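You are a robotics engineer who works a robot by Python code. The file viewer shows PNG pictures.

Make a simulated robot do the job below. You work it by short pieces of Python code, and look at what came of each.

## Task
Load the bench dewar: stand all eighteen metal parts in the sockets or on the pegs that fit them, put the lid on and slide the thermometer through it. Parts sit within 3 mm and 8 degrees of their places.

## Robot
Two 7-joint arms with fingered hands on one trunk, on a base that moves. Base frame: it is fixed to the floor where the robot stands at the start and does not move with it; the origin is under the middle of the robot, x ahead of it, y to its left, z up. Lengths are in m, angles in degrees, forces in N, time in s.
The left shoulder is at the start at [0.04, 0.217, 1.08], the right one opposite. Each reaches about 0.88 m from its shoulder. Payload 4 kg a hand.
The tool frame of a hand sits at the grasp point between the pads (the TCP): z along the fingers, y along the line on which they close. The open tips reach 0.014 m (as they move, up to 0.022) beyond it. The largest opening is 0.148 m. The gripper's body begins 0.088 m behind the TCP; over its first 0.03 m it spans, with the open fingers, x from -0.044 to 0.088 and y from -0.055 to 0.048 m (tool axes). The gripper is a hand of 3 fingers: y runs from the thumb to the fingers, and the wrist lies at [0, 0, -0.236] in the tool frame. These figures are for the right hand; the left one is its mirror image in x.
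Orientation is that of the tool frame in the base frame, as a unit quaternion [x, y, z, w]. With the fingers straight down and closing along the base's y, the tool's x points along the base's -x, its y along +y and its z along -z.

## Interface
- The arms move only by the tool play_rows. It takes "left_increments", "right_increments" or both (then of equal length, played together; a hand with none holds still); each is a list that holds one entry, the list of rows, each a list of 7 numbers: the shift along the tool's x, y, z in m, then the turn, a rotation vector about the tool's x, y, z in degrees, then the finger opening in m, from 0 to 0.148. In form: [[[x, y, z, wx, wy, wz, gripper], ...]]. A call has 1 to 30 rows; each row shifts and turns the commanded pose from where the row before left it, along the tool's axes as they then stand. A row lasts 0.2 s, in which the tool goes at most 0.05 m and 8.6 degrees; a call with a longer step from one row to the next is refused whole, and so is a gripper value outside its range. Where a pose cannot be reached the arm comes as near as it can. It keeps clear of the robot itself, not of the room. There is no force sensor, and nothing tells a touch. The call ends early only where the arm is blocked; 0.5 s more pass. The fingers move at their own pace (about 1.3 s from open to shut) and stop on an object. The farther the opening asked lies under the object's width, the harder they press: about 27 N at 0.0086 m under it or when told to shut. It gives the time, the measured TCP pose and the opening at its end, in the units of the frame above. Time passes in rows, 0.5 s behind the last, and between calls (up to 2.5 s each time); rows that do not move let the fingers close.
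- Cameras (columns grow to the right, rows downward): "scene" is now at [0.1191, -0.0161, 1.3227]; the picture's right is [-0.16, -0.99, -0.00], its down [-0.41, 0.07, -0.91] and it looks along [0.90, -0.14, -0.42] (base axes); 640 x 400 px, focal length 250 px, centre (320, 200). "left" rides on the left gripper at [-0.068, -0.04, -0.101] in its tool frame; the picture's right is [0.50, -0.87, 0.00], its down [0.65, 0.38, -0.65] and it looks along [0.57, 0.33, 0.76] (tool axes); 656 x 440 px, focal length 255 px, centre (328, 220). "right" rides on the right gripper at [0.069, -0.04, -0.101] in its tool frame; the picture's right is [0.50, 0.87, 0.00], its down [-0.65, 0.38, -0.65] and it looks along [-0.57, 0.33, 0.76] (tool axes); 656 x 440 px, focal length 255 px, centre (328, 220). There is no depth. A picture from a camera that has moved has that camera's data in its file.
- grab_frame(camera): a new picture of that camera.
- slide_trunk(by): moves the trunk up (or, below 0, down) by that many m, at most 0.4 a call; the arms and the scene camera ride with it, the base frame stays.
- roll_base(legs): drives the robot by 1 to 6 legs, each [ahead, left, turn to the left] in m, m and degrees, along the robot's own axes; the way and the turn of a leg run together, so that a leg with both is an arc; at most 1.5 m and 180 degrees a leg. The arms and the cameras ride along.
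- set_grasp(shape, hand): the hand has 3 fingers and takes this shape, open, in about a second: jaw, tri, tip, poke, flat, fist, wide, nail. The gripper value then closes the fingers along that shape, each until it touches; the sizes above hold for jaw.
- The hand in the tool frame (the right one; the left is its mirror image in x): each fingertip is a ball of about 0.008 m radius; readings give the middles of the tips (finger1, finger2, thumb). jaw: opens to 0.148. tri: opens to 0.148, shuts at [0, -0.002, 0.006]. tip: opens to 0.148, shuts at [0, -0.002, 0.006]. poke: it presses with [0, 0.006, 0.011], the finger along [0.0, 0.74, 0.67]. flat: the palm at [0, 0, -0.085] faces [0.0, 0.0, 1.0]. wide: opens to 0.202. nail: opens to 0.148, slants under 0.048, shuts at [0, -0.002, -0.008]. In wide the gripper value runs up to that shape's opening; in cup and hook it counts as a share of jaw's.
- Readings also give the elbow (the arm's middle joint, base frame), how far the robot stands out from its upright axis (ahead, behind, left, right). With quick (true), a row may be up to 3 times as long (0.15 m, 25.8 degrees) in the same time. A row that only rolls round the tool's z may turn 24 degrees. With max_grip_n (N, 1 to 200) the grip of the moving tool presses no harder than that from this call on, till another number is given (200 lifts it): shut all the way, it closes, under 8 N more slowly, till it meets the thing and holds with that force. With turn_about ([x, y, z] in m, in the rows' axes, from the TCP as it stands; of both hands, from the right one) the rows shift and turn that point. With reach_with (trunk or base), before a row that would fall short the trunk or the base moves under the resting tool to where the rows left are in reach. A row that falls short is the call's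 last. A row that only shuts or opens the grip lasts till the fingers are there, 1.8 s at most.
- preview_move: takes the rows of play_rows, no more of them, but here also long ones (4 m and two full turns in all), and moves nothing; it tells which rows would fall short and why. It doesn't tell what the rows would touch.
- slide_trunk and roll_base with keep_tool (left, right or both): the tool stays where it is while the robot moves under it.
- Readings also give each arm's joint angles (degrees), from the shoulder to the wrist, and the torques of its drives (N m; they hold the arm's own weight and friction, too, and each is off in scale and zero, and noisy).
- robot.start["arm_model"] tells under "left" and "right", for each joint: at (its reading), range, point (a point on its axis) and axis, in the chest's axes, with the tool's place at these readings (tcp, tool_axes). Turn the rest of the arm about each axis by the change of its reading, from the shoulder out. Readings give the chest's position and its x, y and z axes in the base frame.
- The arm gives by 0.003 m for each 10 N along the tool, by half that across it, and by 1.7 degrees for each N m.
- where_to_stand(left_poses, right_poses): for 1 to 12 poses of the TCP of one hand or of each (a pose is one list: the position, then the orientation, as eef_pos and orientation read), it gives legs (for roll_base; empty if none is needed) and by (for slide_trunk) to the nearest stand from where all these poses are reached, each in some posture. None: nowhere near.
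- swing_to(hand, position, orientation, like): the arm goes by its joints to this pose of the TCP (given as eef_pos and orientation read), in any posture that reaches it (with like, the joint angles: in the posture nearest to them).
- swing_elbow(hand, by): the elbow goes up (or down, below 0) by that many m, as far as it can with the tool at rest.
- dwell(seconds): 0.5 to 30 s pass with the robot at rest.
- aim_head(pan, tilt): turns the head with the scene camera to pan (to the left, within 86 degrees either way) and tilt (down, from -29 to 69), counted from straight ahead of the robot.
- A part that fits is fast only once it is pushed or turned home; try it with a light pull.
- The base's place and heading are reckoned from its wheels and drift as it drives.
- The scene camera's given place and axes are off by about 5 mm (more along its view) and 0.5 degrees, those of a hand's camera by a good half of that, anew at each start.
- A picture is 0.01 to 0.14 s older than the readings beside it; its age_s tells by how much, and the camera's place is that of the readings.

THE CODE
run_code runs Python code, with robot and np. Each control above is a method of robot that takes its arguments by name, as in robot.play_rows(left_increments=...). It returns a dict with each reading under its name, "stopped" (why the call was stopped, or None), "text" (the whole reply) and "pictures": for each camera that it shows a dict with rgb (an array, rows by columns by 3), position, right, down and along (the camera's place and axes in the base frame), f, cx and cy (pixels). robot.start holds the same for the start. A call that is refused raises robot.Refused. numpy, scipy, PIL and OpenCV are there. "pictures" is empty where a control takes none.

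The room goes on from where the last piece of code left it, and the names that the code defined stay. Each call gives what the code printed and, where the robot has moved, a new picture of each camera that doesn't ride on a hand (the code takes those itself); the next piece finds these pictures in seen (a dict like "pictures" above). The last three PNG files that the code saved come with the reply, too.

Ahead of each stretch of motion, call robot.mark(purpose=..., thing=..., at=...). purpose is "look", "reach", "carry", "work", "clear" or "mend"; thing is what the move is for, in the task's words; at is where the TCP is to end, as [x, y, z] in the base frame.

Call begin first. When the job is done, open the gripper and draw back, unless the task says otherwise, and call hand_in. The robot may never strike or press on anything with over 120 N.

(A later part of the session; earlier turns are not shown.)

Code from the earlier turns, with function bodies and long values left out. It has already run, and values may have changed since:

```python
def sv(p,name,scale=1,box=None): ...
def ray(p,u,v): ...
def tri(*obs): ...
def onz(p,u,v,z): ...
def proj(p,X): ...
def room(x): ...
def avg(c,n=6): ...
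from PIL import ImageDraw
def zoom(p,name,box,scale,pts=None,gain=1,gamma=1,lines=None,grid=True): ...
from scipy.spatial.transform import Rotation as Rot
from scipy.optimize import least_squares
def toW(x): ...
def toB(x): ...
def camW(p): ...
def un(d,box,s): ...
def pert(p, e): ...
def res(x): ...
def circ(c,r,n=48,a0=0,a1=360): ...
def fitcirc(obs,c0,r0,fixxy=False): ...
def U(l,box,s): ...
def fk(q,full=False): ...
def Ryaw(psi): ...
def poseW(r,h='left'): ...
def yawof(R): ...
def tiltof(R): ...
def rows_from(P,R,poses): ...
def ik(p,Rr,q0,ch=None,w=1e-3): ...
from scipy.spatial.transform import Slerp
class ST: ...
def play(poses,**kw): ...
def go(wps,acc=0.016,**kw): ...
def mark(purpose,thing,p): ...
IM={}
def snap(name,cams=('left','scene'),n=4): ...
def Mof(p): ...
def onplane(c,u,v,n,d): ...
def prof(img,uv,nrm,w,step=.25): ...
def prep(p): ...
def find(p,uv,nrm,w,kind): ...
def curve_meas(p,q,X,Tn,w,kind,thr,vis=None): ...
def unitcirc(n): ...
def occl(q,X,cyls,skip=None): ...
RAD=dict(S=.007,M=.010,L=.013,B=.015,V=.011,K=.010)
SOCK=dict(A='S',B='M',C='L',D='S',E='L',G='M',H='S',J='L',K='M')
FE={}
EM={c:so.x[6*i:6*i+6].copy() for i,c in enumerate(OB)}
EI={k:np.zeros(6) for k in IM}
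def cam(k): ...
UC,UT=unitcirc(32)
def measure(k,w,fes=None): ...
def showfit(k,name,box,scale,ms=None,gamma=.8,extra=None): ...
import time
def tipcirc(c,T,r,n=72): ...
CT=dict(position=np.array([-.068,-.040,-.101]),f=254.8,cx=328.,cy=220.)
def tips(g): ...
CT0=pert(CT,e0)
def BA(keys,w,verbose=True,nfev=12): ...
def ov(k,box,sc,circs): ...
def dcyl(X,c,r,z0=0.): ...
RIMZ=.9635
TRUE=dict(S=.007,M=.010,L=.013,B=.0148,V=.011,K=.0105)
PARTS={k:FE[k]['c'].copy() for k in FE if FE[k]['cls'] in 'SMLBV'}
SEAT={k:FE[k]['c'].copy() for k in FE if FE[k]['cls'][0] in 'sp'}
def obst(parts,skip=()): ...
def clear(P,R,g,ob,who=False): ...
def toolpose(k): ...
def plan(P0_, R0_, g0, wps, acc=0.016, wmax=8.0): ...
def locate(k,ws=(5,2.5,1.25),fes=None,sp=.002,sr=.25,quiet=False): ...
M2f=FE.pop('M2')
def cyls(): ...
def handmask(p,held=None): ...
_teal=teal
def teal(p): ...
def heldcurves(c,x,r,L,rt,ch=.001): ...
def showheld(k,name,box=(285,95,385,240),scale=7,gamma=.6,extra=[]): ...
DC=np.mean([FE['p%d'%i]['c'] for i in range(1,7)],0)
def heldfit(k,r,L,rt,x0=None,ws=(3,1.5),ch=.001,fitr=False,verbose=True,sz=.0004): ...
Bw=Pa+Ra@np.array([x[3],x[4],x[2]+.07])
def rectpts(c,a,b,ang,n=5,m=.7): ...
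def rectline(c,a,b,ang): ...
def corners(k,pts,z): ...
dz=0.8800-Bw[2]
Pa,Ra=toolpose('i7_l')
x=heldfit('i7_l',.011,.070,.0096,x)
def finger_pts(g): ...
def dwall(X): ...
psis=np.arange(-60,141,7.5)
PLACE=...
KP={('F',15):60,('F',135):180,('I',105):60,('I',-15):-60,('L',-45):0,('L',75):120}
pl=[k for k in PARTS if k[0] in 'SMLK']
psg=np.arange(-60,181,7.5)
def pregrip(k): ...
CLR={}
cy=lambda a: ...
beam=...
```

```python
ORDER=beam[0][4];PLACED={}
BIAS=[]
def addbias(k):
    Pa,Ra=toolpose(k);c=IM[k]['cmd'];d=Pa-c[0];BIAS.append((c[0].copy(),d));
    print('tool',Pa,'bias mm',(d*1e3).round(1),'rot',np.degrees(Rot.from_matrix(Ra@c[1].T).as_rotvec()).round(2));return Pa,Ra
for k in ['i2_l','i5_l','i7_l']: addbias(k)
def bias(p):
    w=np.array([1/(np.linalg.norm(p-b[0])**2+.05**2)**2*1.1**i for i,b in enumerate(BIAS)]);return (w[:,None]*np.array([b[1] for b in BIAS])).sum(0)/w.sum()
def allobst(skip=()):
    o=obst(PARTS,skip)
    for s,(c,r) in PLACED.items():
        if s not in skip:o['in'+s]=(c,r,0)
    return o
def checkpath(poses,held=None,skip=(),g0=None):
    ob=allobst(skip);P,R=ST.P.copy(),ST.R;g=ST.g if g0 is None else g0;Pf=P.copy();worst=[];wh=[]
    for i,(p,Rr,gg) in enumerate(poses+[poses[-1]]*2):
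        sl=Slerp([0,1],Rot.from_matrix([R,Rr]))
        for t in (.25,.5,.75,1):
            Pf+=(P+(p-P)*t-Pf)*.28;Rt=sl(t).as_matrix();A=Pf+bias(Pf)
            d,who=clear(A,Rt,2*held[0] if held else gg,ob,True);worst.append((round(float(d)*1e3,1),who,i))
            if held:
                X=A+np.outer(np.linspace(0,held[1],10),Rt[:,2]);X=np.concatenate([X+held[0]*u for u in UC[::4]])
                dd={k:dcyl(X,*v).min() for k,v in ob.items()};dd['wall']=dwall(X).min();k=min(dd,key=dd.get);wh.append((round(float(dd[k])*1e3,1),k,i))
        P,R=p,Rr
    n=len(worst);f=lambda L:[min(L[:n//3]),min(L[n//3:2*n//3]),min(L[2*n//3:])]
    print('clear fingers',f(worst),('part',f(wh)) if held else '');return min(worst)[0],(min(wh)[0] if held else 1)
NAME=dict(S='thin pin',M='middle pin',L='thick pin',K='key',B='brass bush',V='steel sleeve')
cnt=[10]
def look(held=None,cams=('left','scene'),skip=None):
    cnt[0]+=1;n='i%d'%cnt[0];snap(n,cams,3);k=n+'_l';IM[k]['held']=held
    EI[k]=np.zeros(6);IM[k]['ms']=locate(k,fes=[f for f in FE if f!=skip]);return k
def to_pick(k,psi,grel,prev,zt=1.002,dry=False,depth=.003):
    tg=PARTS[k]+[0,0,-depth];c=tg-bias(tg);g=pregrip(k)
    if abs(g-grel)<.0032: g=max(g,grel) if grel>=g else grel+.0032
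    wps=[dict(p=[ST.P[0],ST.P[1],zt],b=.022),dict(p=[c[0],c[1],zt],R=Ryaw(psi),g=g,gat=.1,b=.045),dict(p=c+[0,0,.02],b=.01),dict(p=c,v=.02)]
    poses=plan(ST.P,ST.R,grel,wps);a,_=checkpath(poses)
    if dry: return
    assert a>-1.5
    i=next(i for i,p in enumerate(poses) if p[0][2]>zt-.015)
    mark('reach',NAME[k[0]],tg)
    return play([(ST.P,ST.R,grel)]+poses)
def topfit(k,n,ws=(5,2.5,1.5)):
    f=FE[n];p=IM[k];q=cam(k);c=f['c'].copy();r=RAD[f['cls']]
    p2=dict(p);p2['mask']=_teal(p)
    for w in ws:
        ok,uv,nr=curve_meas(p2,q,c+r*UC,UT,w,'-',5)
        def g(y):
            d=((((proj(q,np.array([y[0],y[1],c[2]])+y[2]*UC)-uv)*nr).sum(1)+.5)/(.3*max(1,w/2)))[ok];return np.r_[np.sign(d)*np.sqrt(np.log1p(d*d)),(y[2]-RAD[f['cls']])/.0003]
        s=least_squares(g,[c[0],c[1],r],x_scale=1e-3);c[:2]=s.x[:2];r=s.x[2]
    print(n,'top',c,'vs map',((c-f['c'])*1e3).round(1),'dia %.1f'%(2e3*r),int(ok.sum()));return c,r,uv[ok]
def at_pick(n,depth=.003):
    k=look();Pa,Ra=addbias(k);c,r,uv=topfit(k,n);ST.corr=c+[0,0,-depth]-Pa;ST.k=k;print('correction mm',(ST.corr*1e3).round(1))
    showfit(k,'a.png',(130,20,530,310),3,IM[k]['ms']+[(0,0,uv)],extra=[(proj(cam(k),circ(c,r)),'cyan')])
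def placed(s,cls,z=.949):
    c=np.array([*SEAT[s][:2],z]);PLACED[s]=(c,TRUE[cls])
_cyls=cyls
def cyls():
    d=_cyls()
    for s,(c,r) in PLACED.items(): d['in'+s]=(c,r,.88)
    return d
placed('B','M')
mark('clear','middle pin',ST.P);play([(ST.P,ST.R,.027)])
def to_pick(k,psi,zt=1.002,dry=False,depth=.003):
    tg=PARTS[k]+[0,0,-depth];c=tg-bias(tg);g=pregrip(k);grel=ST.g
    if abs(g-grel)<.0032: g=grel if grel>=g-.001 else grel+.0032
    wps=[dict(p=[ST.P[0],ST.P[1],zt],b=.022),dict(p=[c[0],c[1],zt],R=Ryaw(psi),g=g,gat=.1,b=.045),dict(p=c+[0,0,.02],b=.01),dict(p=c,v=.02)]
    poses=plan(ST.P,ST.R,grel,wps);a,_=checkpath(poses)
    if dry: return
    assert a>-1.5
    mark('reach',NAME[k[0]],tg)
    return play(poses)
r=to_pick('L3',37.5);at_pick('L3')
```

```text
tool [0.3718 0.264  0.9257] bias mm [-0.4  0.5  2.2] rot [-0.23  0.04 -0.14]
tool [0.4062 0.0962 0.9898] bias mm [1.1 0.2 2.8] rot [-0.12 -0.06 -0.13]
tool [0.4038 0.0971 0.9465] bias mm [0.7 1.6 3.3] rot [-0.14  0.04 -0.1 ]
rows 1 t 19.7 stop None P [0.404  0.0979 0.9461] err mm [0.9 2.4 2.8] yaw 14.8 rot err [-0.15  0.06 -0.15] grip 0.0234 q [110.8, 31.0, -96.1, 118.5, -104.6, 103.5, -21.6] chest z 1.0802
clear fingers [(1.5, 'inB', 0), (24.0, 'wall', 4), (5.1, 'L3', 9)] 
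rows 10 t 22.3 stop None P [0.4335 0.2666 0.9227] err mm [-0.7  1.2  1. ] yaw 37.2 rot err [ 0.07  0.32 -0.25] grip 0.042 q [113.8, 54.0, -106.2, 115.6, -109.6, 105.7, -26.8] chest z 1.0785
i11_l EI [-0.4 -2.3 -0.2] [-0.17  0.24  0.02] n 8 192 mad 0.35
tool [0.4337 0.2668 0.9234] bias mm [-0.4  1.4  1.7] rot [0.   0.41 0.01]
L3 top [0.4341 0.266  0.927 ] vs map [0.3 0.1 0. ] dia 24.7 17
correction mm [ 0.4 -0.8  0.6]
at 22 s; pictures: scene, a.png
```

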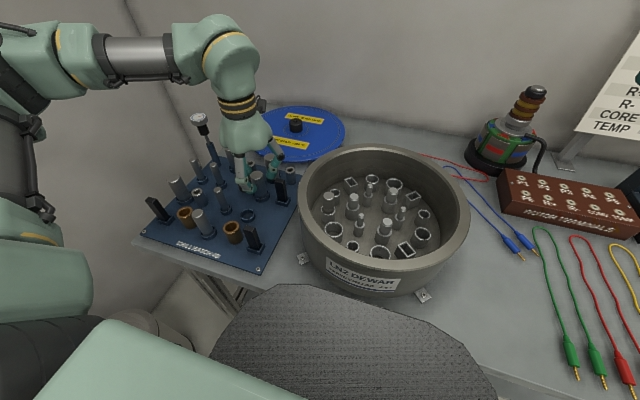

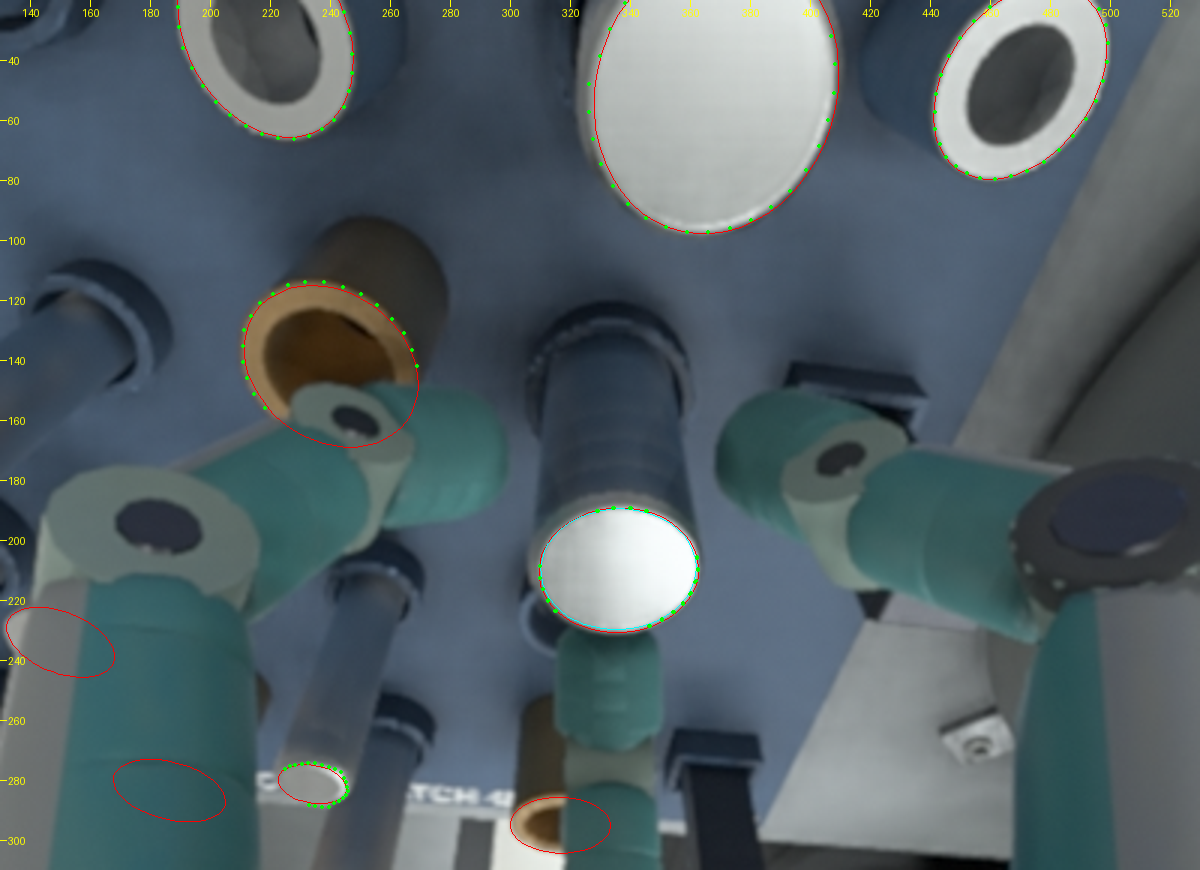

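```python
GC=np.array([-.0003,0,0])
LEN=dict(S=.07,M=.07,L=.07,K=.07,B=.04,V=.04)
DIA=dict(S=.016,M=.022,L=.028,B=.029,V=.0223,K=.018)
def grip(n,force=20):
    tg=ST.P+ST.corr-ST.R@GC;mark('reach',NAME[n[0]],tg+bias(tg))
    g=max(0,DIA[n[0]]-.012);ps=[(tg,ST.R,ST.g)] if np.linalg.norm(ST.corr)>.0007 else []
    if not ps: tg=ST.P
    r=play(ps+[(tg,ST.R,g)],max_grip_n=force);print(r['left_fingertips']);return r
def carry(n,s,psi,hov=.007,zt=None,ztop=-.003):
    L=LEN[n[0]];zb=L+ztop;zt=zt or .985+zb
    tg=np.array([SEAT[s][0],SEAT[s][1],SEAT[s][2]+hov+zb])-Ryaw(psi)@GC;c=tg-bias(tg)
    wps=[dict(p=[ST.P[0],ST.P[1],zt],b=.045),dict(p=[c[0],c[1],zt],R=Ryaw(psi),b=.028),dict(p=c+[0,0,.015],b=.008,v=.035),dict(p=c,v=.016)]
    poses=plan(ST.P,ST.R,ST.g,wps);a,b=checkpath(poses,(TRUE[n[0]],zb),(n,s));assert a>-1.5 and b>5
    mark('carry',NAME[n[0]],[SEAT[s][0],SEAT[s][1],.947]);r=play(poses)
    PARTS.pop(n);FE.pop(n,None);return r
def at_seat(n,s,ztop=-.003):
    cl=n[0];L=LEN[cl];k=look((DIA[cl]/2,L+ztop));Pa,Ra=addbias(k)
    x=heldfit(k,DIA[cl]/2,L,DIA[cl]/2-(.0015 if cl in 'SML' else .0001),[GC[0],GC[1],ztop,GC[0],GC[1]],ch=.001 if cl in 'SML' else 0,sz=.0006)
    ST.Bw=Pa+Ra@np.array([x[3],x[4],x[2]+L]);ST.Tw=Pa+Ra@x[:3];ST.x=x;ST.k=k
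    print('bottom-seat',((ST.Bw-FE[s]['c'])*1e3).round(1),'top-seat',((ST.Tw-FE[s]['c'])*1e3).round(1))
    showheld(k,'a.png');showfit(k,'b.png',(0,0,656,330),2,IM[k]['ms'])
grip('L3');carry('L3','C',45);at_seat('L3','C')
```

```text
rows 2 t 24.4 stop None P [0.4335 0.2671 0.9233] err mm [-0.8  2.7  1. ] yaw 37.2 rot err [ 0.07  0.32 -0.25] grip 0.0285 q [113.8, 53.9, -106.1, 115.7, -109.5, 105.8, -26.6] chest z 1.0784
[[-0.0157, 0.0093, 0.0036], [0.0156, 0.0096, 0.0043], [-0.0006, -0.019, 0.0042]]
clear fingers [(15.8, 'K2', 0), (67.9, 'wall', 9), (20.0, 'wall', 13)] ('part', [(24.9, 'B1', 0), (21.0, 'wall', 9), (19.2, 'wall', 9)])
rows 12 t 28.0 stop None P [0.3599 0.0742 0.9824] err mm [-1.3  1.7  2.8] yaw 44.7 rot err [ 0.09  0.07 -0.27] grip 0.0285 q [114.5, 27.7, -90.5, 122.6, -99.5, 106.1, 15.6] chest z 1.0787
i12_l EI [ 1.4 -1.  -1. ] [-0.05 -0.01 -0.09] n 9 250 mad 0.17
tool [0.3607 0.0736 0.9821] bias mm [-0.5  1.2  2.5] rot [ 0.05  0.08 -0.2 ]
held top [ 1.6 -0.2 -3.2] bottom [0.6 0.3] dia 28.0 25.4 tilt 0.9 n [30, 26]
bottom-seat [-2.3  0.1  6.7] top-seat [-2.7 -1.  76.7]
at 28 s; pictures: scene, a.png, b.png
```

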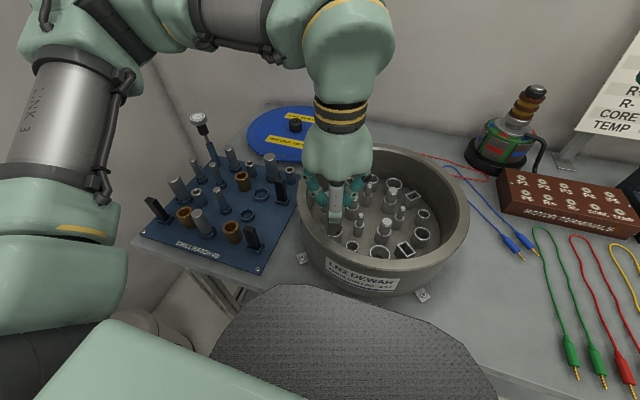

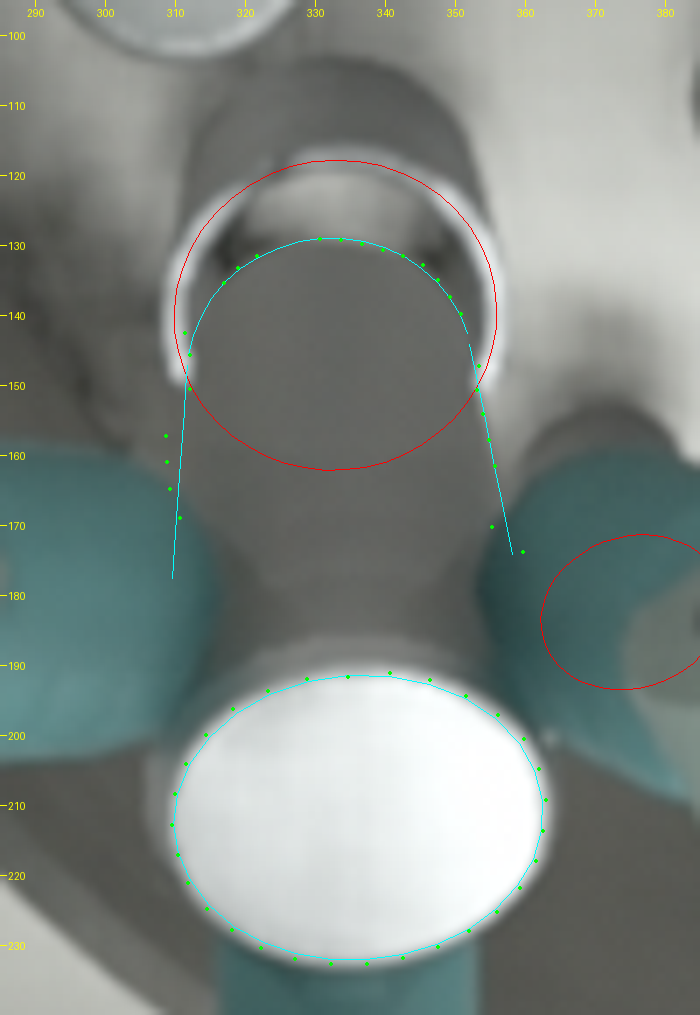

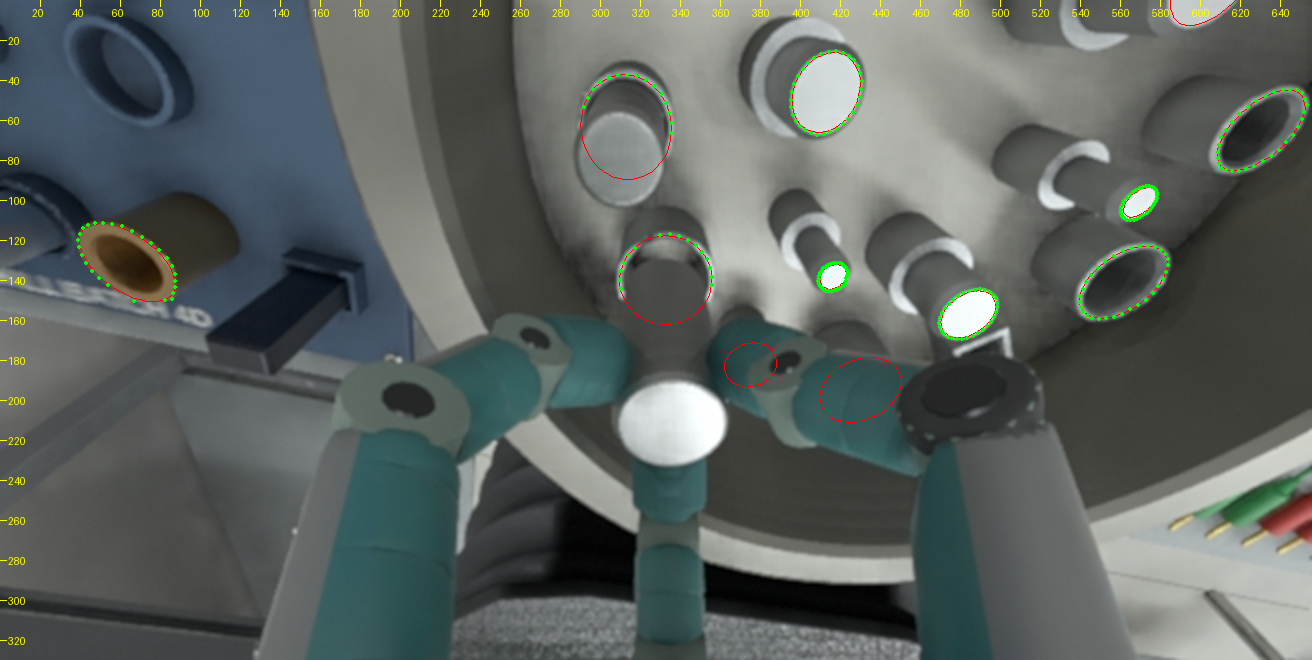

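```python
def insert(n,s,zb=.8805,adj=(0,0)):
    d=FE[s]['c']-ST.Bw;d[:2]+=adj;h=-d[2];d2=(FE[s]['c']-ST.Tw)[:2]*.5+d[:2]*.5
    p1=ST.P+[d[0],d[1],-max(0,h-.005)];dz=zb-ST.Bw[2];pe=ST.P+[d2[0],d2[1],dz]
    ps=[p1,ST.P+[d[0],d[1],-h+.001],ST.P+[d[0],d[1],-h-.005]]
    m=int(np.ceil((ps[-1][2]-pe[2])/.010));ps+=[ps[-1]+(pe-ps[-1])*t for t in np.linspace(0,1,m+1)[1:]]
    mark('carry',NAME[n[0]],pe+bias(pe));r=play([(p,ST.R,ST.g) for p in ps])
    cl=n[0];L=LEN[cl];k=look((DIA[cl]/2,L-.003));Pa,Ra=addbias(k)
    x=heldfit(k,DIA[cl]/2,L,ST.k and IM[ST.k]['hx'][3],ST.x,sz=.002,ch=IM[ST.k]['hx'][4]);T=Pa+Ra@x[:3]
    print('top moved in hand',((x[:3]-ST.x[:3])*1e3).round(1),'top-seat',((T-FE[s]['c'])*1e3).round(1),'top z',T[2].round(4))
    zoom(IM[k],'a.png',(150,50,510,300),3,gamma=.6)
def release(n,s,extra=.007,z=.949):
    mark('clear',NAME[n[0]],ST.P+bias(ST.P));r=play([(ST.P,ST.R,DIA[n[0]]+extra)]);placed(s,n[0],z);print(r['left_fingertips'])
insert('L3','C',.882,(-.0003,0))
```

```text
rows 6 t 29.7 stop None P [0.3621 0.0755 0.9463] err mm [-1.5  2.6 -0. ] yaw 45.0 rot err [-0.14  0.18 -0.03] grip 0.0285 q [110.6, 27.9, -92.6, 124.8, -103.2, 103.2, 18.4] chest z 1.0787
i13_l EI [ 1.3  0.  -1.3] [ 0.06 -0.11 -0.09] n 8 174 mad 0.18
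tool [0.3629 0.0744 0.9486] bias mm [-0.6  1.5  2.2] rot [ 0.07  0.1  -0.19]
held top [-0.1 -1.  -5.2] bottom [-1.2 -0.8] dia 28.1 25.1 tilt 0.9 n [30, 25]
top moved in hand [-1.7 -0.8 -2. ] top-seat [ 1.4  0.3 45.2] top z 0.9537
at 30 s; pictures: scene, a.png
```

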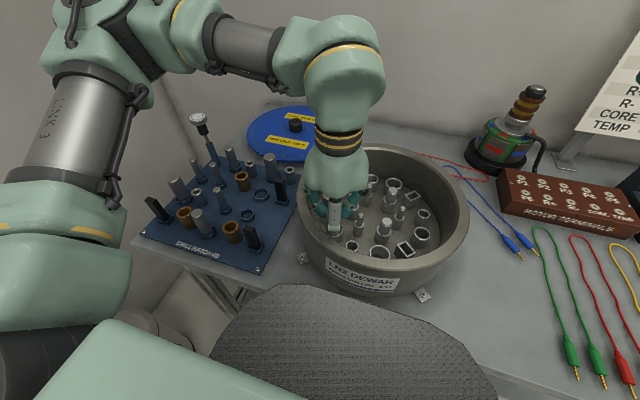

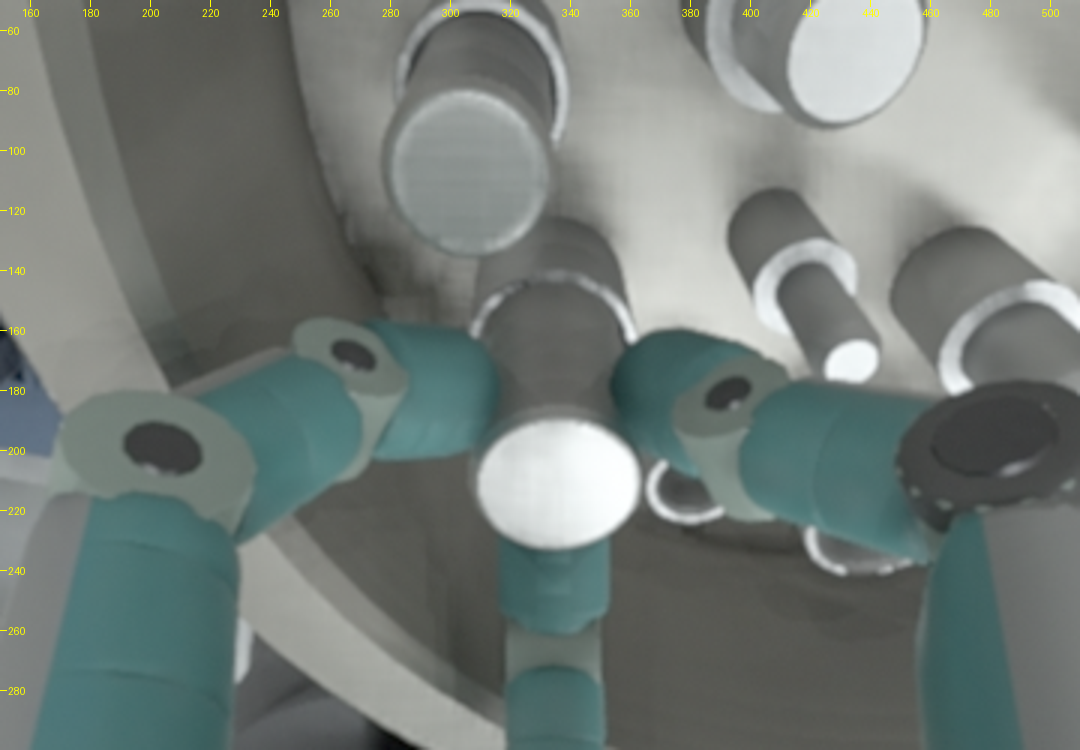

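```python
release('L3','C');r=to_pick('M3',45);at_pick('M3');zoom(IM[ST.k[:-1]+'s'],'b.png',(280,130,480,280),5,gamma=.7)
```

```text
rows 1 t 30.9 stop None P [0.3623 0.0759 0.9463] err mm [-1.2  2.9 -0. ] yaw 44.7 rot err [-0.07  0.09 -0.27] grip 0.0329 q [110.7, 27.9, -92.6, 124.8, -103.3, 103.3, 18.3] chest z 1.0787
[[-0.0187, 0.0102, 0.0045], [0.0188, 0.01, 0.0051], [-0.0002, -0.024, 0.0054]]
clear fingers [(-0.2, 'wall', 0), (25.1, 'wall', 4), (5.6, 'M3', 11)] 
rows 12 t 34.6 stop None P [0.3069 0.3213 0.9249] err mm [0.2 1.1 3. ] yaw 44.7 rot err [-0.14  0.18 -0.27] grip 0.0354 q [119.0, 74.7, -104.3, 138.7, -112.6, 114.5, -19.4] chest z 1.0827
i14_l EI [ 0.2  0.8 -0.5] [-0.13  0.43  0.38] n 4 79 mad 0.44
tool [0.3073 0.3216 0.9261] bias mm [0.7 1.3 4.2] rot [-0.63 -0.   -0.14]
M3 top [0.3057 0.3208 0.927 ] vs map [-0.6 -0.1  0. ] dia 18.7 14
correction mm [-1.7 -0.7 -2.1]
at 35 s; pictures: scene, a.png, b.png
```

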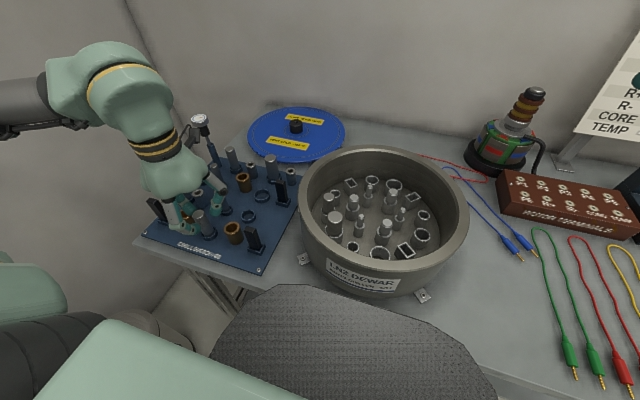

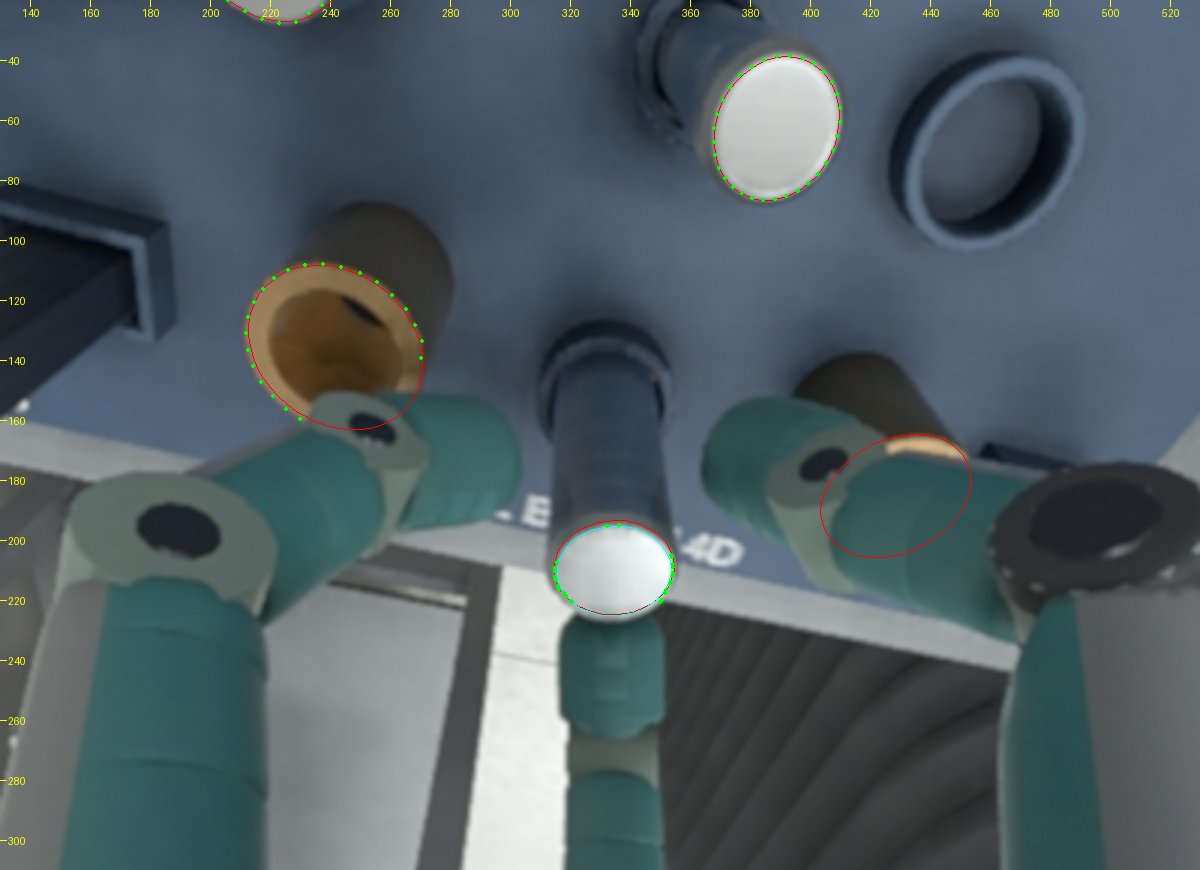

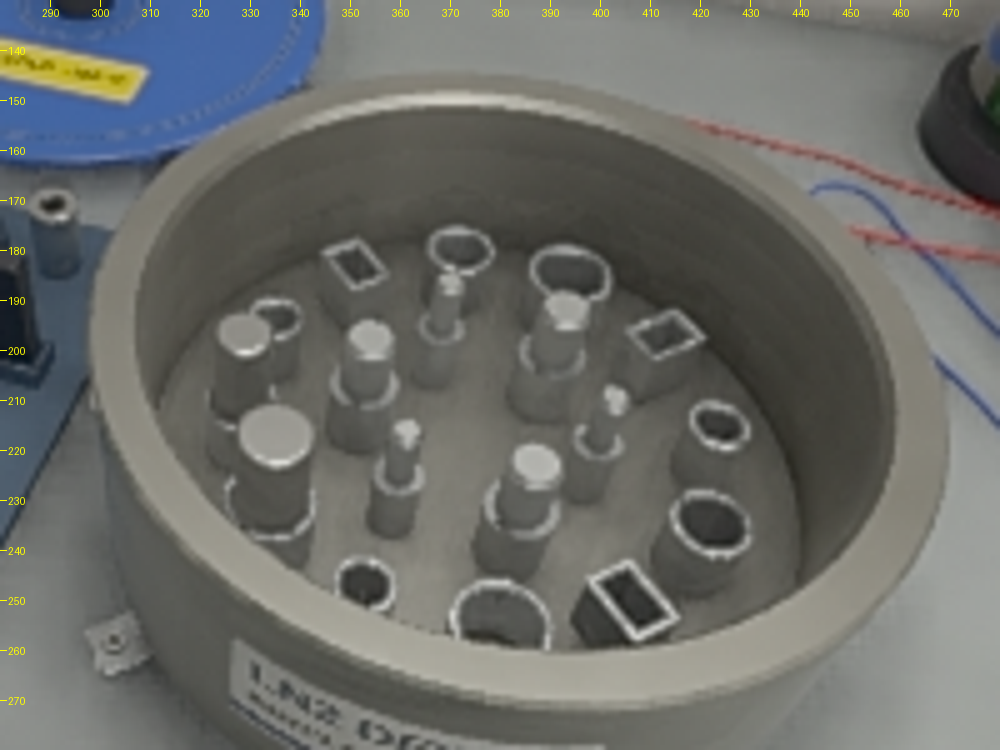

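```python
FE['M2']=M2f;FE['M2']['gone']=4;FE['L3']=dict(c=np.array([.4339,.2660,.927]),cls='L',kind='-',gone=12)
PLT={'B':7,'C':13}
for n in ['S1','S2','S3','M1','M2','M3','L1','L2','L3']:
    FE['h'+n]=dict(c=np.array([*FE[n]['c'][:2],.866]),cls='h'+n[0],kind='r',thr=3.5)
RAD.update(hS=.0105,hM=.0135,hL=.0165)
KEYGONE={}
def idx(k): return int(k[1:-2])
def cyls(i=10**6):
    d={k:(f['c'],TRUE.get(f['cls'],RAD[f['cls']]+.001),.858) for k,f in FE.items() if f['cls'][0] not in 'srh' and f.get('gone',1e9)>i}
    for k,c in KEYS0.items():
        if KEYGONE.get(k,1e9)>i: d[k]=(c,.011,.858)
    for s,(c,r) in PLACED.items():
        if PLT.get(s,0)<i: d['in'+s]=(c,r,.88)
    return d
KEYS0={k:PARTS[k].copy() for k in ['K1','K2','K3']}
def occl(q,X,cy,skip=None):
    o=q['position'];vis=np.ones(len(X),bool)
    for k,(c,r,z0) in cy.items():
        if k==skip: continue
        t0=np.maximum((z0-X[:,2])/(o[2]-X[:,2]),0);t1=(c[2]-X[:,2])/(o[2]-X[:,2]);D=(o-X)[:,:2]
        t=np.clip(((c[:2]-X[:,:2])*D).sum(1)/((D*D).sum(1)+1e-12),t0,np.maximum(t1,t0))
        vis&=~((t1>.012)&(np.linalg.norm(X[:,:2]+D*t[:,None]-c[:2],axis=1)<r+.0008))
    t=(0.962-X[:,2])/(o[2]-X[:,2]);Y=X+(o-X)*t[:,None]
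    ins=np.hypot(X[:,0]-DC[0],X[:,1]-DC[1])<.14;rr=np.hypot(Y[:,0]-DC[0],Y[:,1]-DC[1])
    return vis&np.where(t>0,np.where(ins,rr<.129,rr>.154),True)
def measure(k,w,fes=None):
    p=IM[k];q=cam(k);out=[];i=idx(k);cy=cyls(i)
    for n,f in FE.items():
        if (fes and n not in fes) or f.get('gone',1e9)<=i or f.get('from',-1)>i: continue
        D=np.linalg.norm(f['c']-q['position'])
        if (f['c']-q['position'])@q['along']<.03 or (f['cls'][0]=='h' and D>.28): continue
        X=f['c']+RAD[f['cls']]*UC
        ok,uv,nr=curve_meas(p,q,X,UT,w,f['kind'],f.get('thr',6 if f['kind']=='-' else 8),occl(q,X,cy,n))
        if ok.sum()>=10: out.append((n,UC[ok],uv[ok],nr[ok]))
    return out
def showfit(k,name,box,scale,ms=None,gamma=.8,extra=None):
    q=cam(k);i=idx(k);L=[proj(q,circ(f['c'],RAD[f['cls']])) for f in FE.values() if (f['c']-q['position'])@q['along']>.03 and f.get('gone',1e9)>i and f.get('from',-1)<=i]
    im=zoom(IM[k],None,box,scale,lines=L+(extra or []),gamma=gamma);d=ImageDraw.Draw(im)
    for m in ms or []:
        for u,v in m[2]: x,y=(u-box[0])*scale,(v-box[1])*scale;d.ellipse([x-1.5,y-1.5,x+1.5,y+1.5],fill='lime')
    im.save(name)
keys=['i0_l','i0_s','i0_r','i1_l','i2_l','i5_l','i7_l','i11_l','i12_l','i13_l','i14_l']
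t0=time.time();MS=BA(keys,dict(d=3,i0_l=1.25,i0_s=1.25,i0_r=1.25),False,10);MS=BA(keys,dict(d=1.5,i0_l=1.25,i0_s=1.25,i0_r=1.25),nfev=20);print(time.time()-t0)
for n in FE:
    if n[0]=='h': print(n,FE[n]['c'],((FE[n[1:]]['c']-FE[n]['c'])*1e3).round(1))
Pa,Ra=toolpose('i14_l');print(Pa,(FE['M3']['c']-Pa)*1e3,np.degrees(Rot.from_matrix(Ra@ST.R.T).as_rotvec()))
showfit('i14_l','a.png',(0,0,656,310),2.2,MS['i14_l'])
```

```text
cost 583.7169806946983 4441 bias [0.2564 0.5743 0.1715]
scene [ 4.   2.4 -5. ] [ 0.03 -0.03  0.06]
left [-3.7  0.5  3.5] [0.35 0.01 0.29]
right [ 3.3  1.1 -0.6] [-0.28  0.12  0.17]
i0_l [-0.3  0.7 -0.3] [ 0.04 -0.02 -0.11] 27
i0_s [ 0.2  0.2 -0.1] [ 0.   -0.    0.01] 30
i0_r [ 0.5  0.2 -0. ] [-0.06  0.03  0.04] 22
i1_l [-1.1  0.   0.9] [0.02 0.12 0.06] 12
i2_l [ 0.6  0.3 -0.4] [0.02 0.1  0.01] 11
i5_l [-0.5 -0.4  1.8] [-0.03 -0.02  0.01] 17
i7_l [ 0.6  0.7 -0.7] [-0.09 -0.03  0.11] 8
i11_l [-0.6 -1.5  0.2] [-0.02  0.16  0.09] 15
i12_l [ 0.7 -0.6 -0.5] [ 0.02 -0.02 -0.09] 10
i13_l [ 0.7  0.2 -0.8] [ 0.05 -0.13 -0.07] 9
i14_l [0.8 0.9 0.3] [ 0.05 -0.1   0.07] 7
{'B': 29.11, 'L': 25.34, 'M': 19.19, 'S': 13.48, 'V': 22.13, 'hL': 34.17, 'hM': 28.03, 'hS': 21.57, 'pB': 15.77, 'pV': 7.75, 'sL': 32.42, 'sM': 26.58, 'sS': 20.52}
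41.482372760772705
hS1 [0.4348 0.4279 0.8678] [-0.7 -0.6 59. ]
hS2 [0.4345 0.3738 0.8677] [-0.   0.6 59.1]
hS3 [0.3698 0.3208 0.8677] [-0. -0. 59.]
hM1 [0.4978 0.3729 0.8678] [-1.2  0.5 59. ]
hM2 [0.3692 0.2671 0.8678] [ 0.1 -0.4 58.9]
hM3 [0.3055 0.3218 0.8678] [ 0.3 -0.5 59. ]
hL1 [0.3701 0.4278 0.8678] [ 0.7  0.5 58.9]
hL2 [0.4981 0.2654 0.8678] [-0.6  0.4 58.9]
hL3 [0.4338 0.267  0.8678] [-0.4 -0.7 59. ]
[0.3069 0.3221 0.9253] [-1.006  -0.7767  1.496 ] [-0.0002 -0.0164 -0.2512]
at 35 s; pictures: a.png
```

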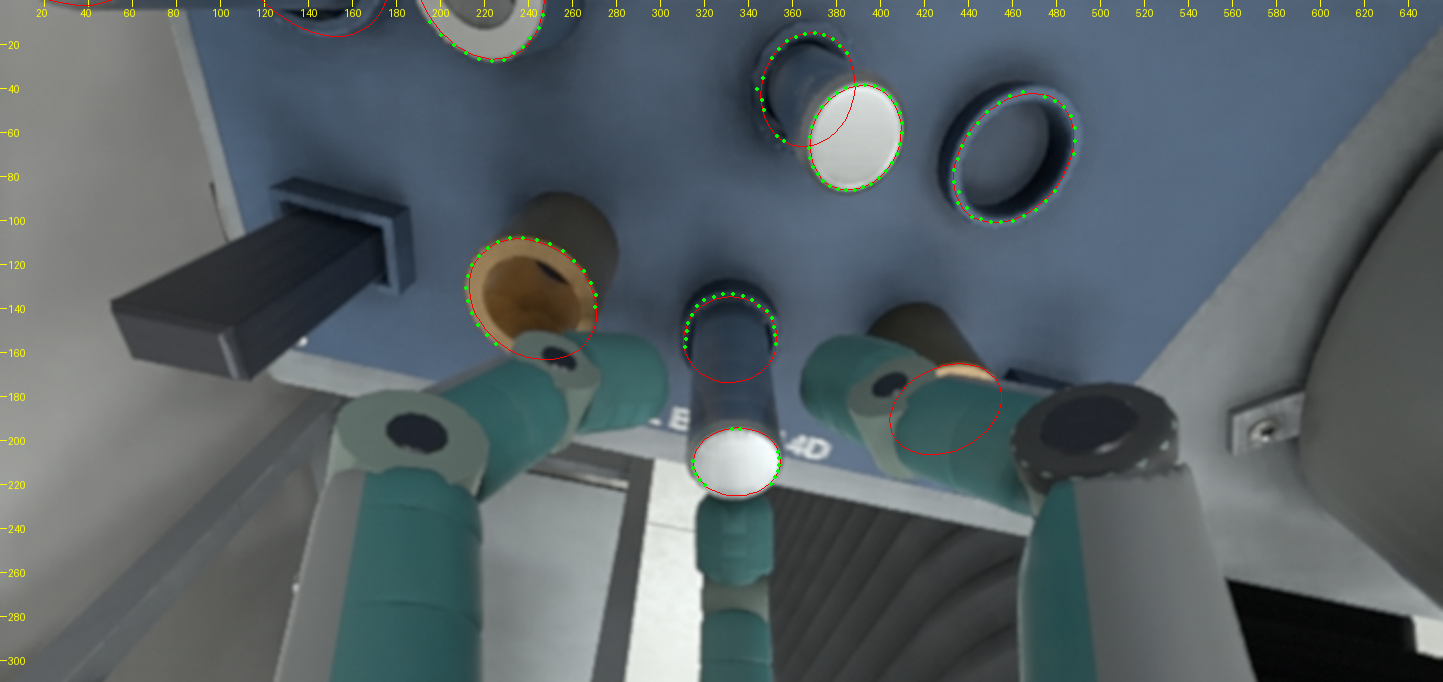

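```python
def carry(n,s,psi,hov=.007,zt=None,ztop=-.003):
    L=LEN[n[0]];zb=L+ztop;zt=zt or .985+zb
    tg=np.array([SEAT[s][0],SEAT[s][1],SEAT[s][2]+hov+zb])-Ryaw(psi)@GC;c=tg-bias(tg)
    wps=[dict(p=[ST.P[0],ST.P[1],zt],b=.045),dict(p=[c[0],c[1],zt],R=Ryaw(psi),b=.028),dict(p=c+[0,0,.015],b=.008,v=.035),dict(p=c,v=.016)]
    poses=plan(ST.P,ST.R,ST.g,wps);a,b=checkpath(poses,(TRUE[n[0]],zb),(n,s));assert a>-1.5 and b>5
    mark('carry',NAME[n[0]],[SEAT[s][0],SEAT[s][1],.947]);r=play(poses)
    PARTS.pop(n)
    if n in FE: FE[n]['gone']=cnt[0]+1
    else: KEYGONE[n]=cnt[0]+1
    return r
def release(n,s,extra=.007,z=.949):
    mark('clear',NAME[n[0]],ST.P+bias(ST.P));r=play([(ST.P,ST.R,DIA[n[0]]+extra)]);placed(s,n[0],z);PLT[s]=cnt[0];print(r['left_fingertips'])
def sync():
    for k in FE:
        if k in PARTS: PARTS[k]=FE[k]['c'].copy()
        if k in SEAT: SEAT[k]=FE[k]['c'].copy()
sync();BIAS.clear()
for k in keys[4:]: addbias(k)
ST.corr=FE['M3']['c']+[0,0,-.003]-Pa
grip('M3');carry('M3','K',49);at_seat('M3','K')
```

```text
tool [0.3715 0.2646 0.9256] bias mm [-0.7  1.   2. ] rot [-0.27  0.01 -0.08]
tool [0.4058 0.0966 0.9896] bias mm [0.7 0.6 2.6] rot [-0.1  -0.01 -0.13]
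tool [0.4033 0.0975 0.9464] bias mm [0.2 2.  3.1] rot [-0.14  0.08 -0.1 ]
tool [0.4331 0.2671 0.9234] bias mm [-1.   1.7  1.7] rot [ 0.04  0.26 -0.1 ]
tool [0.36   0.0742 0.9819] bias mm [-1.2  1.7  2.3] rot [ 0.08  0.02 -0.21]
tool [0.3623 0.0749 0.9483] bias mm [-1.2  2.   2. ] rot [ 0.08  0.11 -0.22]
tool [0.3069 0.3221 0.9253] bias mm [0.2 1.9 3.4] rot [-0.   -0.02 -0.25]
rows 2 t 35.8 stop None P [0.3044 0.3212 0.922 ] err mm [-1.   1.9  1.6] yaw 44.7 rot err [-0.14  0.18 -0.27] grip 0.0218 q [118.8, 74.9, -104.3, 139.2, -112.7, 114.2, -19.0] chest z 1.0827
[[-0.0137, 0.0078, 0.005], [0.0126, 0.006, 0.0052], [0.0004, -0.0159, 0.0044]]
clear fingers [(20.7, 'B2', 0), (76.2, 'wall', 9), (21.9, 'wall', 17)] ('part', [(27.8, 'B2', 0), (24.0, 'wall', 9), (27.4, 'wall', 17)])
rows 16 t 40.1 stop None P [0.5157 0.0304 0.9797] err mm [-1.3  1.9 -0.1] yaw 48.8 rot err [-0.16  0.02 -0.2 ] grip 0.0215 q [110.5, 15.3, -96.7, 84.1, -106.2, 110.6, -9.2] chest z 1.0796
i15_l EI [ 1.1 -0.4 -0.2] [ 0.02 -0.05  0.02] n 14 348 mad 0.14
tool [0.5169 0.0297 0.98  ] bias mm [-0.1  1.2  0.2] rot [-0.05 -0.03 -0.3 ]
held top [ 0.3  0.1 -2.9] bottom [-0.8  0.4] dia 21.9 19.3 tilt 0.9 n [30, 27]
bottom-seat [0.2 0.2 4.6] top-seat [-0.4 -0.7 74.6]
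at 40 s; pictures: scene, a.png, b.png
```

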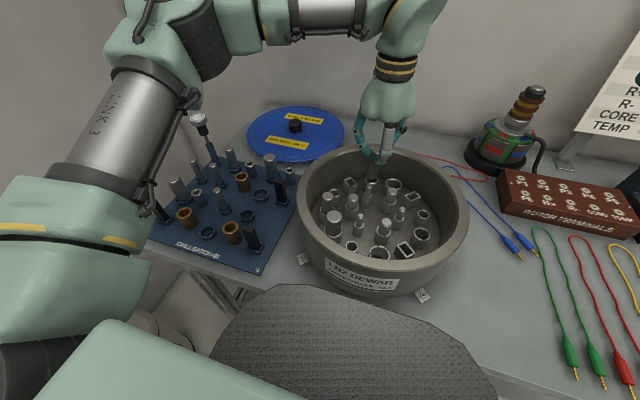

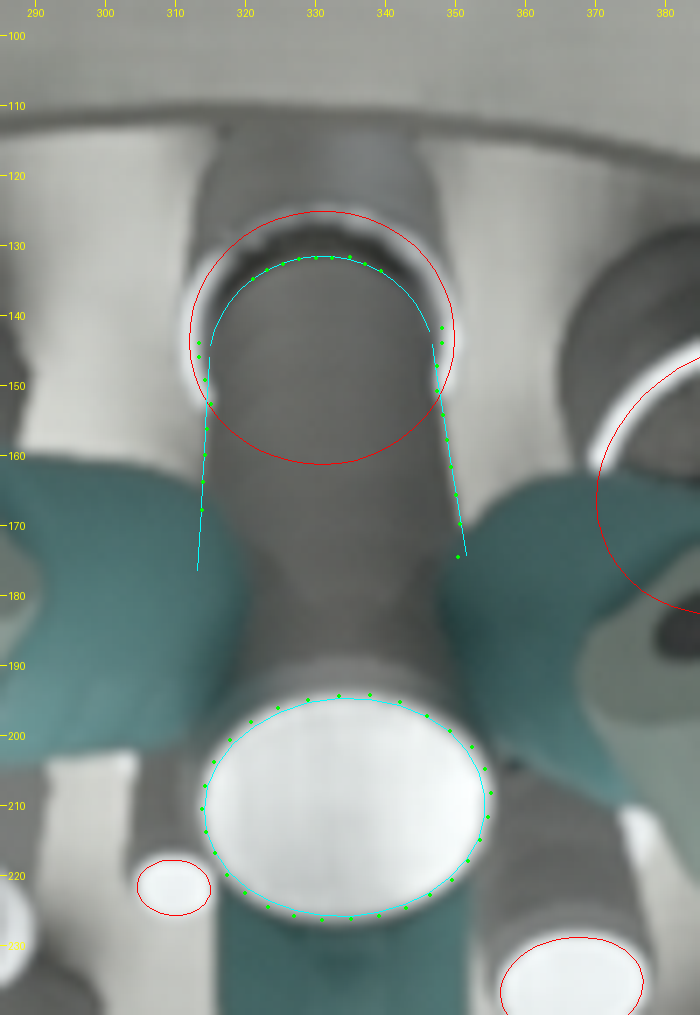

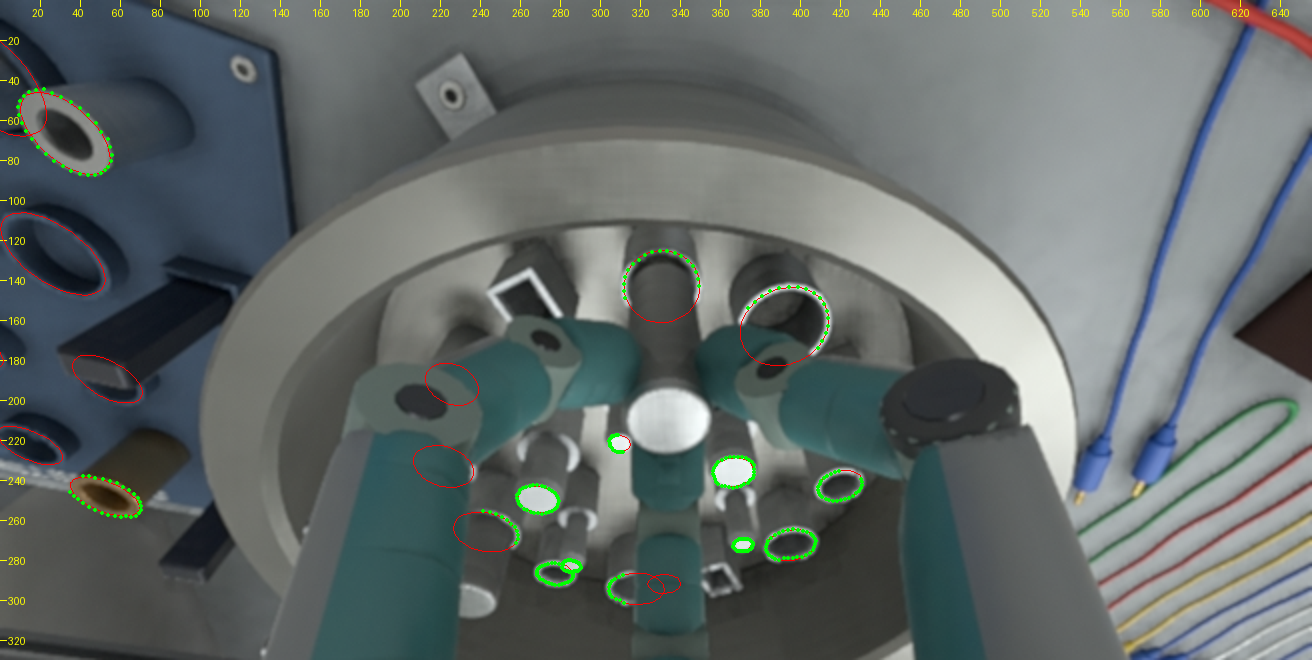

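```python
def insert(n,s,zb=.8805,adj=(0,0)):
    d=FE[s]['c']-ST.Bw;d[:2]+=adj;h=-d[2];d2=(FE[s]['c']-ST.Tw)[:2]*.5+d[:2]*.5
    dz=zb-ST.Bw[2];pe=ST.P+[d2[0],d2[1],dz]
    ps=[ST.P+[d[0],d[1],-max(0,h-.005)]] if np.hypot(*d[:2])>.0006 or h>.007 else []
    ps+=[ST.P+[d[0],d[1],-h+.001],ST.P+[d[0],d[1],-h-.005]]
    m=int(np.ceil((ps[-1][2]-pe[2])/.010));ps+=[ps[-1]+(pe-ps[-1])*t for t in np.linspace(0,1,m+1)[1:]]
    mark('carry',NAME[n[0]],pe+bias(pe));r=play([(p,ST.R,ST.g) for p in ps])
    cl=n[0];L=LEN[cl];k=look((DIA[cl]/2,L-.003));Pa,Ra=addbias(k);hx=IM[ST.k]['hx']
    x=heldfit(k,hx[1],L,hx[3],ST.x,sz=.0006,ch=hx[4],ws=(4,1.5));T=Pa+Ra@x[:3];c=pert(CT,EM['left']);sh=proj(c,x[:3])-proj(c,ST.x[:3])
    print('top shift px',sh.round(1),'top-seat',((T-FE[s]['c'])*1e3).round(1),'top z',T[2].round(4))
    zoom(IM[k],'c.png',(150,50,510,300),2.5,gamma=.6)
    return np.linalg.norm(sh)<2 and T[2]<zb+L+.003 and r['stopped'] is None
if insert('M3','K'):
    release('M3','K');r=to_pick('S3',60);at_pick('S3')
```

```text
rows 5 t 41.7 stop None P [0.5149 0.031  0.949 ] err mm [-2.2  2.3  1.7] yaw 48.8 rot err [-0.32  0.03 -0.2 ] grip 0.0214 q [107.3, 16.0, -97.0, 86.5, -107.7, 107.6, -6.2] chest z 1.0796
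i16_l EI [-0.  -0.6 -0.1] [-0.01  0.04 -0.09] n 11 278 mad 0.15
tool [0.5164 0.0314 0.95  ] bias mm [-0.7  2.7  2.6] rot [-0.12 -0.13 -0.25]
held top [-0.3 -0.1 -3.1] bottom [-1.9  1.8] dia 22.0 19.5 tilt 2.0 n [30, 21]
top shift px [-0.4 -0.7] top-seat [-0.4  1.4 44.8] top z 0.9531
rows 1 t 42.7 stop None P [0.5162 0.0326 0.9493] err mm [-0.9  3.9  2. ] yaw 48.8 rot err [-0.16  0.02 -0.2 ] grip 0.0292 q [107.3, 16.1, -97.1, 86.7, -107.7, 107.6, -6.1] chest z 1.0796
[[-0.0165, 0.0088, 0.0053], [0.0162, 0.0091, 0.0042], [0.001, -0.02, 0.0046]]
clear fingers [(2.2, 'inK', 0), (25.4, 'wall', 5), (5.4, 'S3', 12)] 
rows 13 t 46.6 stop None P [0.3705 0.3211 0.9233] err mm [0.4 1.9 2.2] yaw 59.7 rot err [ 0.08  0.08 -0.3 ] grip 0.0287 q [115.3, 68.1, -104.1, 126.6, -113.8, 112.5, -9.4] chest z 1.0791
i17_l EI [-0.5 -1.   0.8] [ 0.1   0.19 -0.07] n 8 199 mad 0.37
tool [0.3694 0.3216 0.9226] bias mm [-0.7  2.3  1.5] rot [ 0.09 -0.15 -0.14]
S3 top [0.3701 0.3208 0.9268] vs map [ 0.3 -0.   0. ] dia 12.8 9
correction mm [ 0.7 -0.8  1.1]
at 47 s; pictures: scene, c.png, a.png
```

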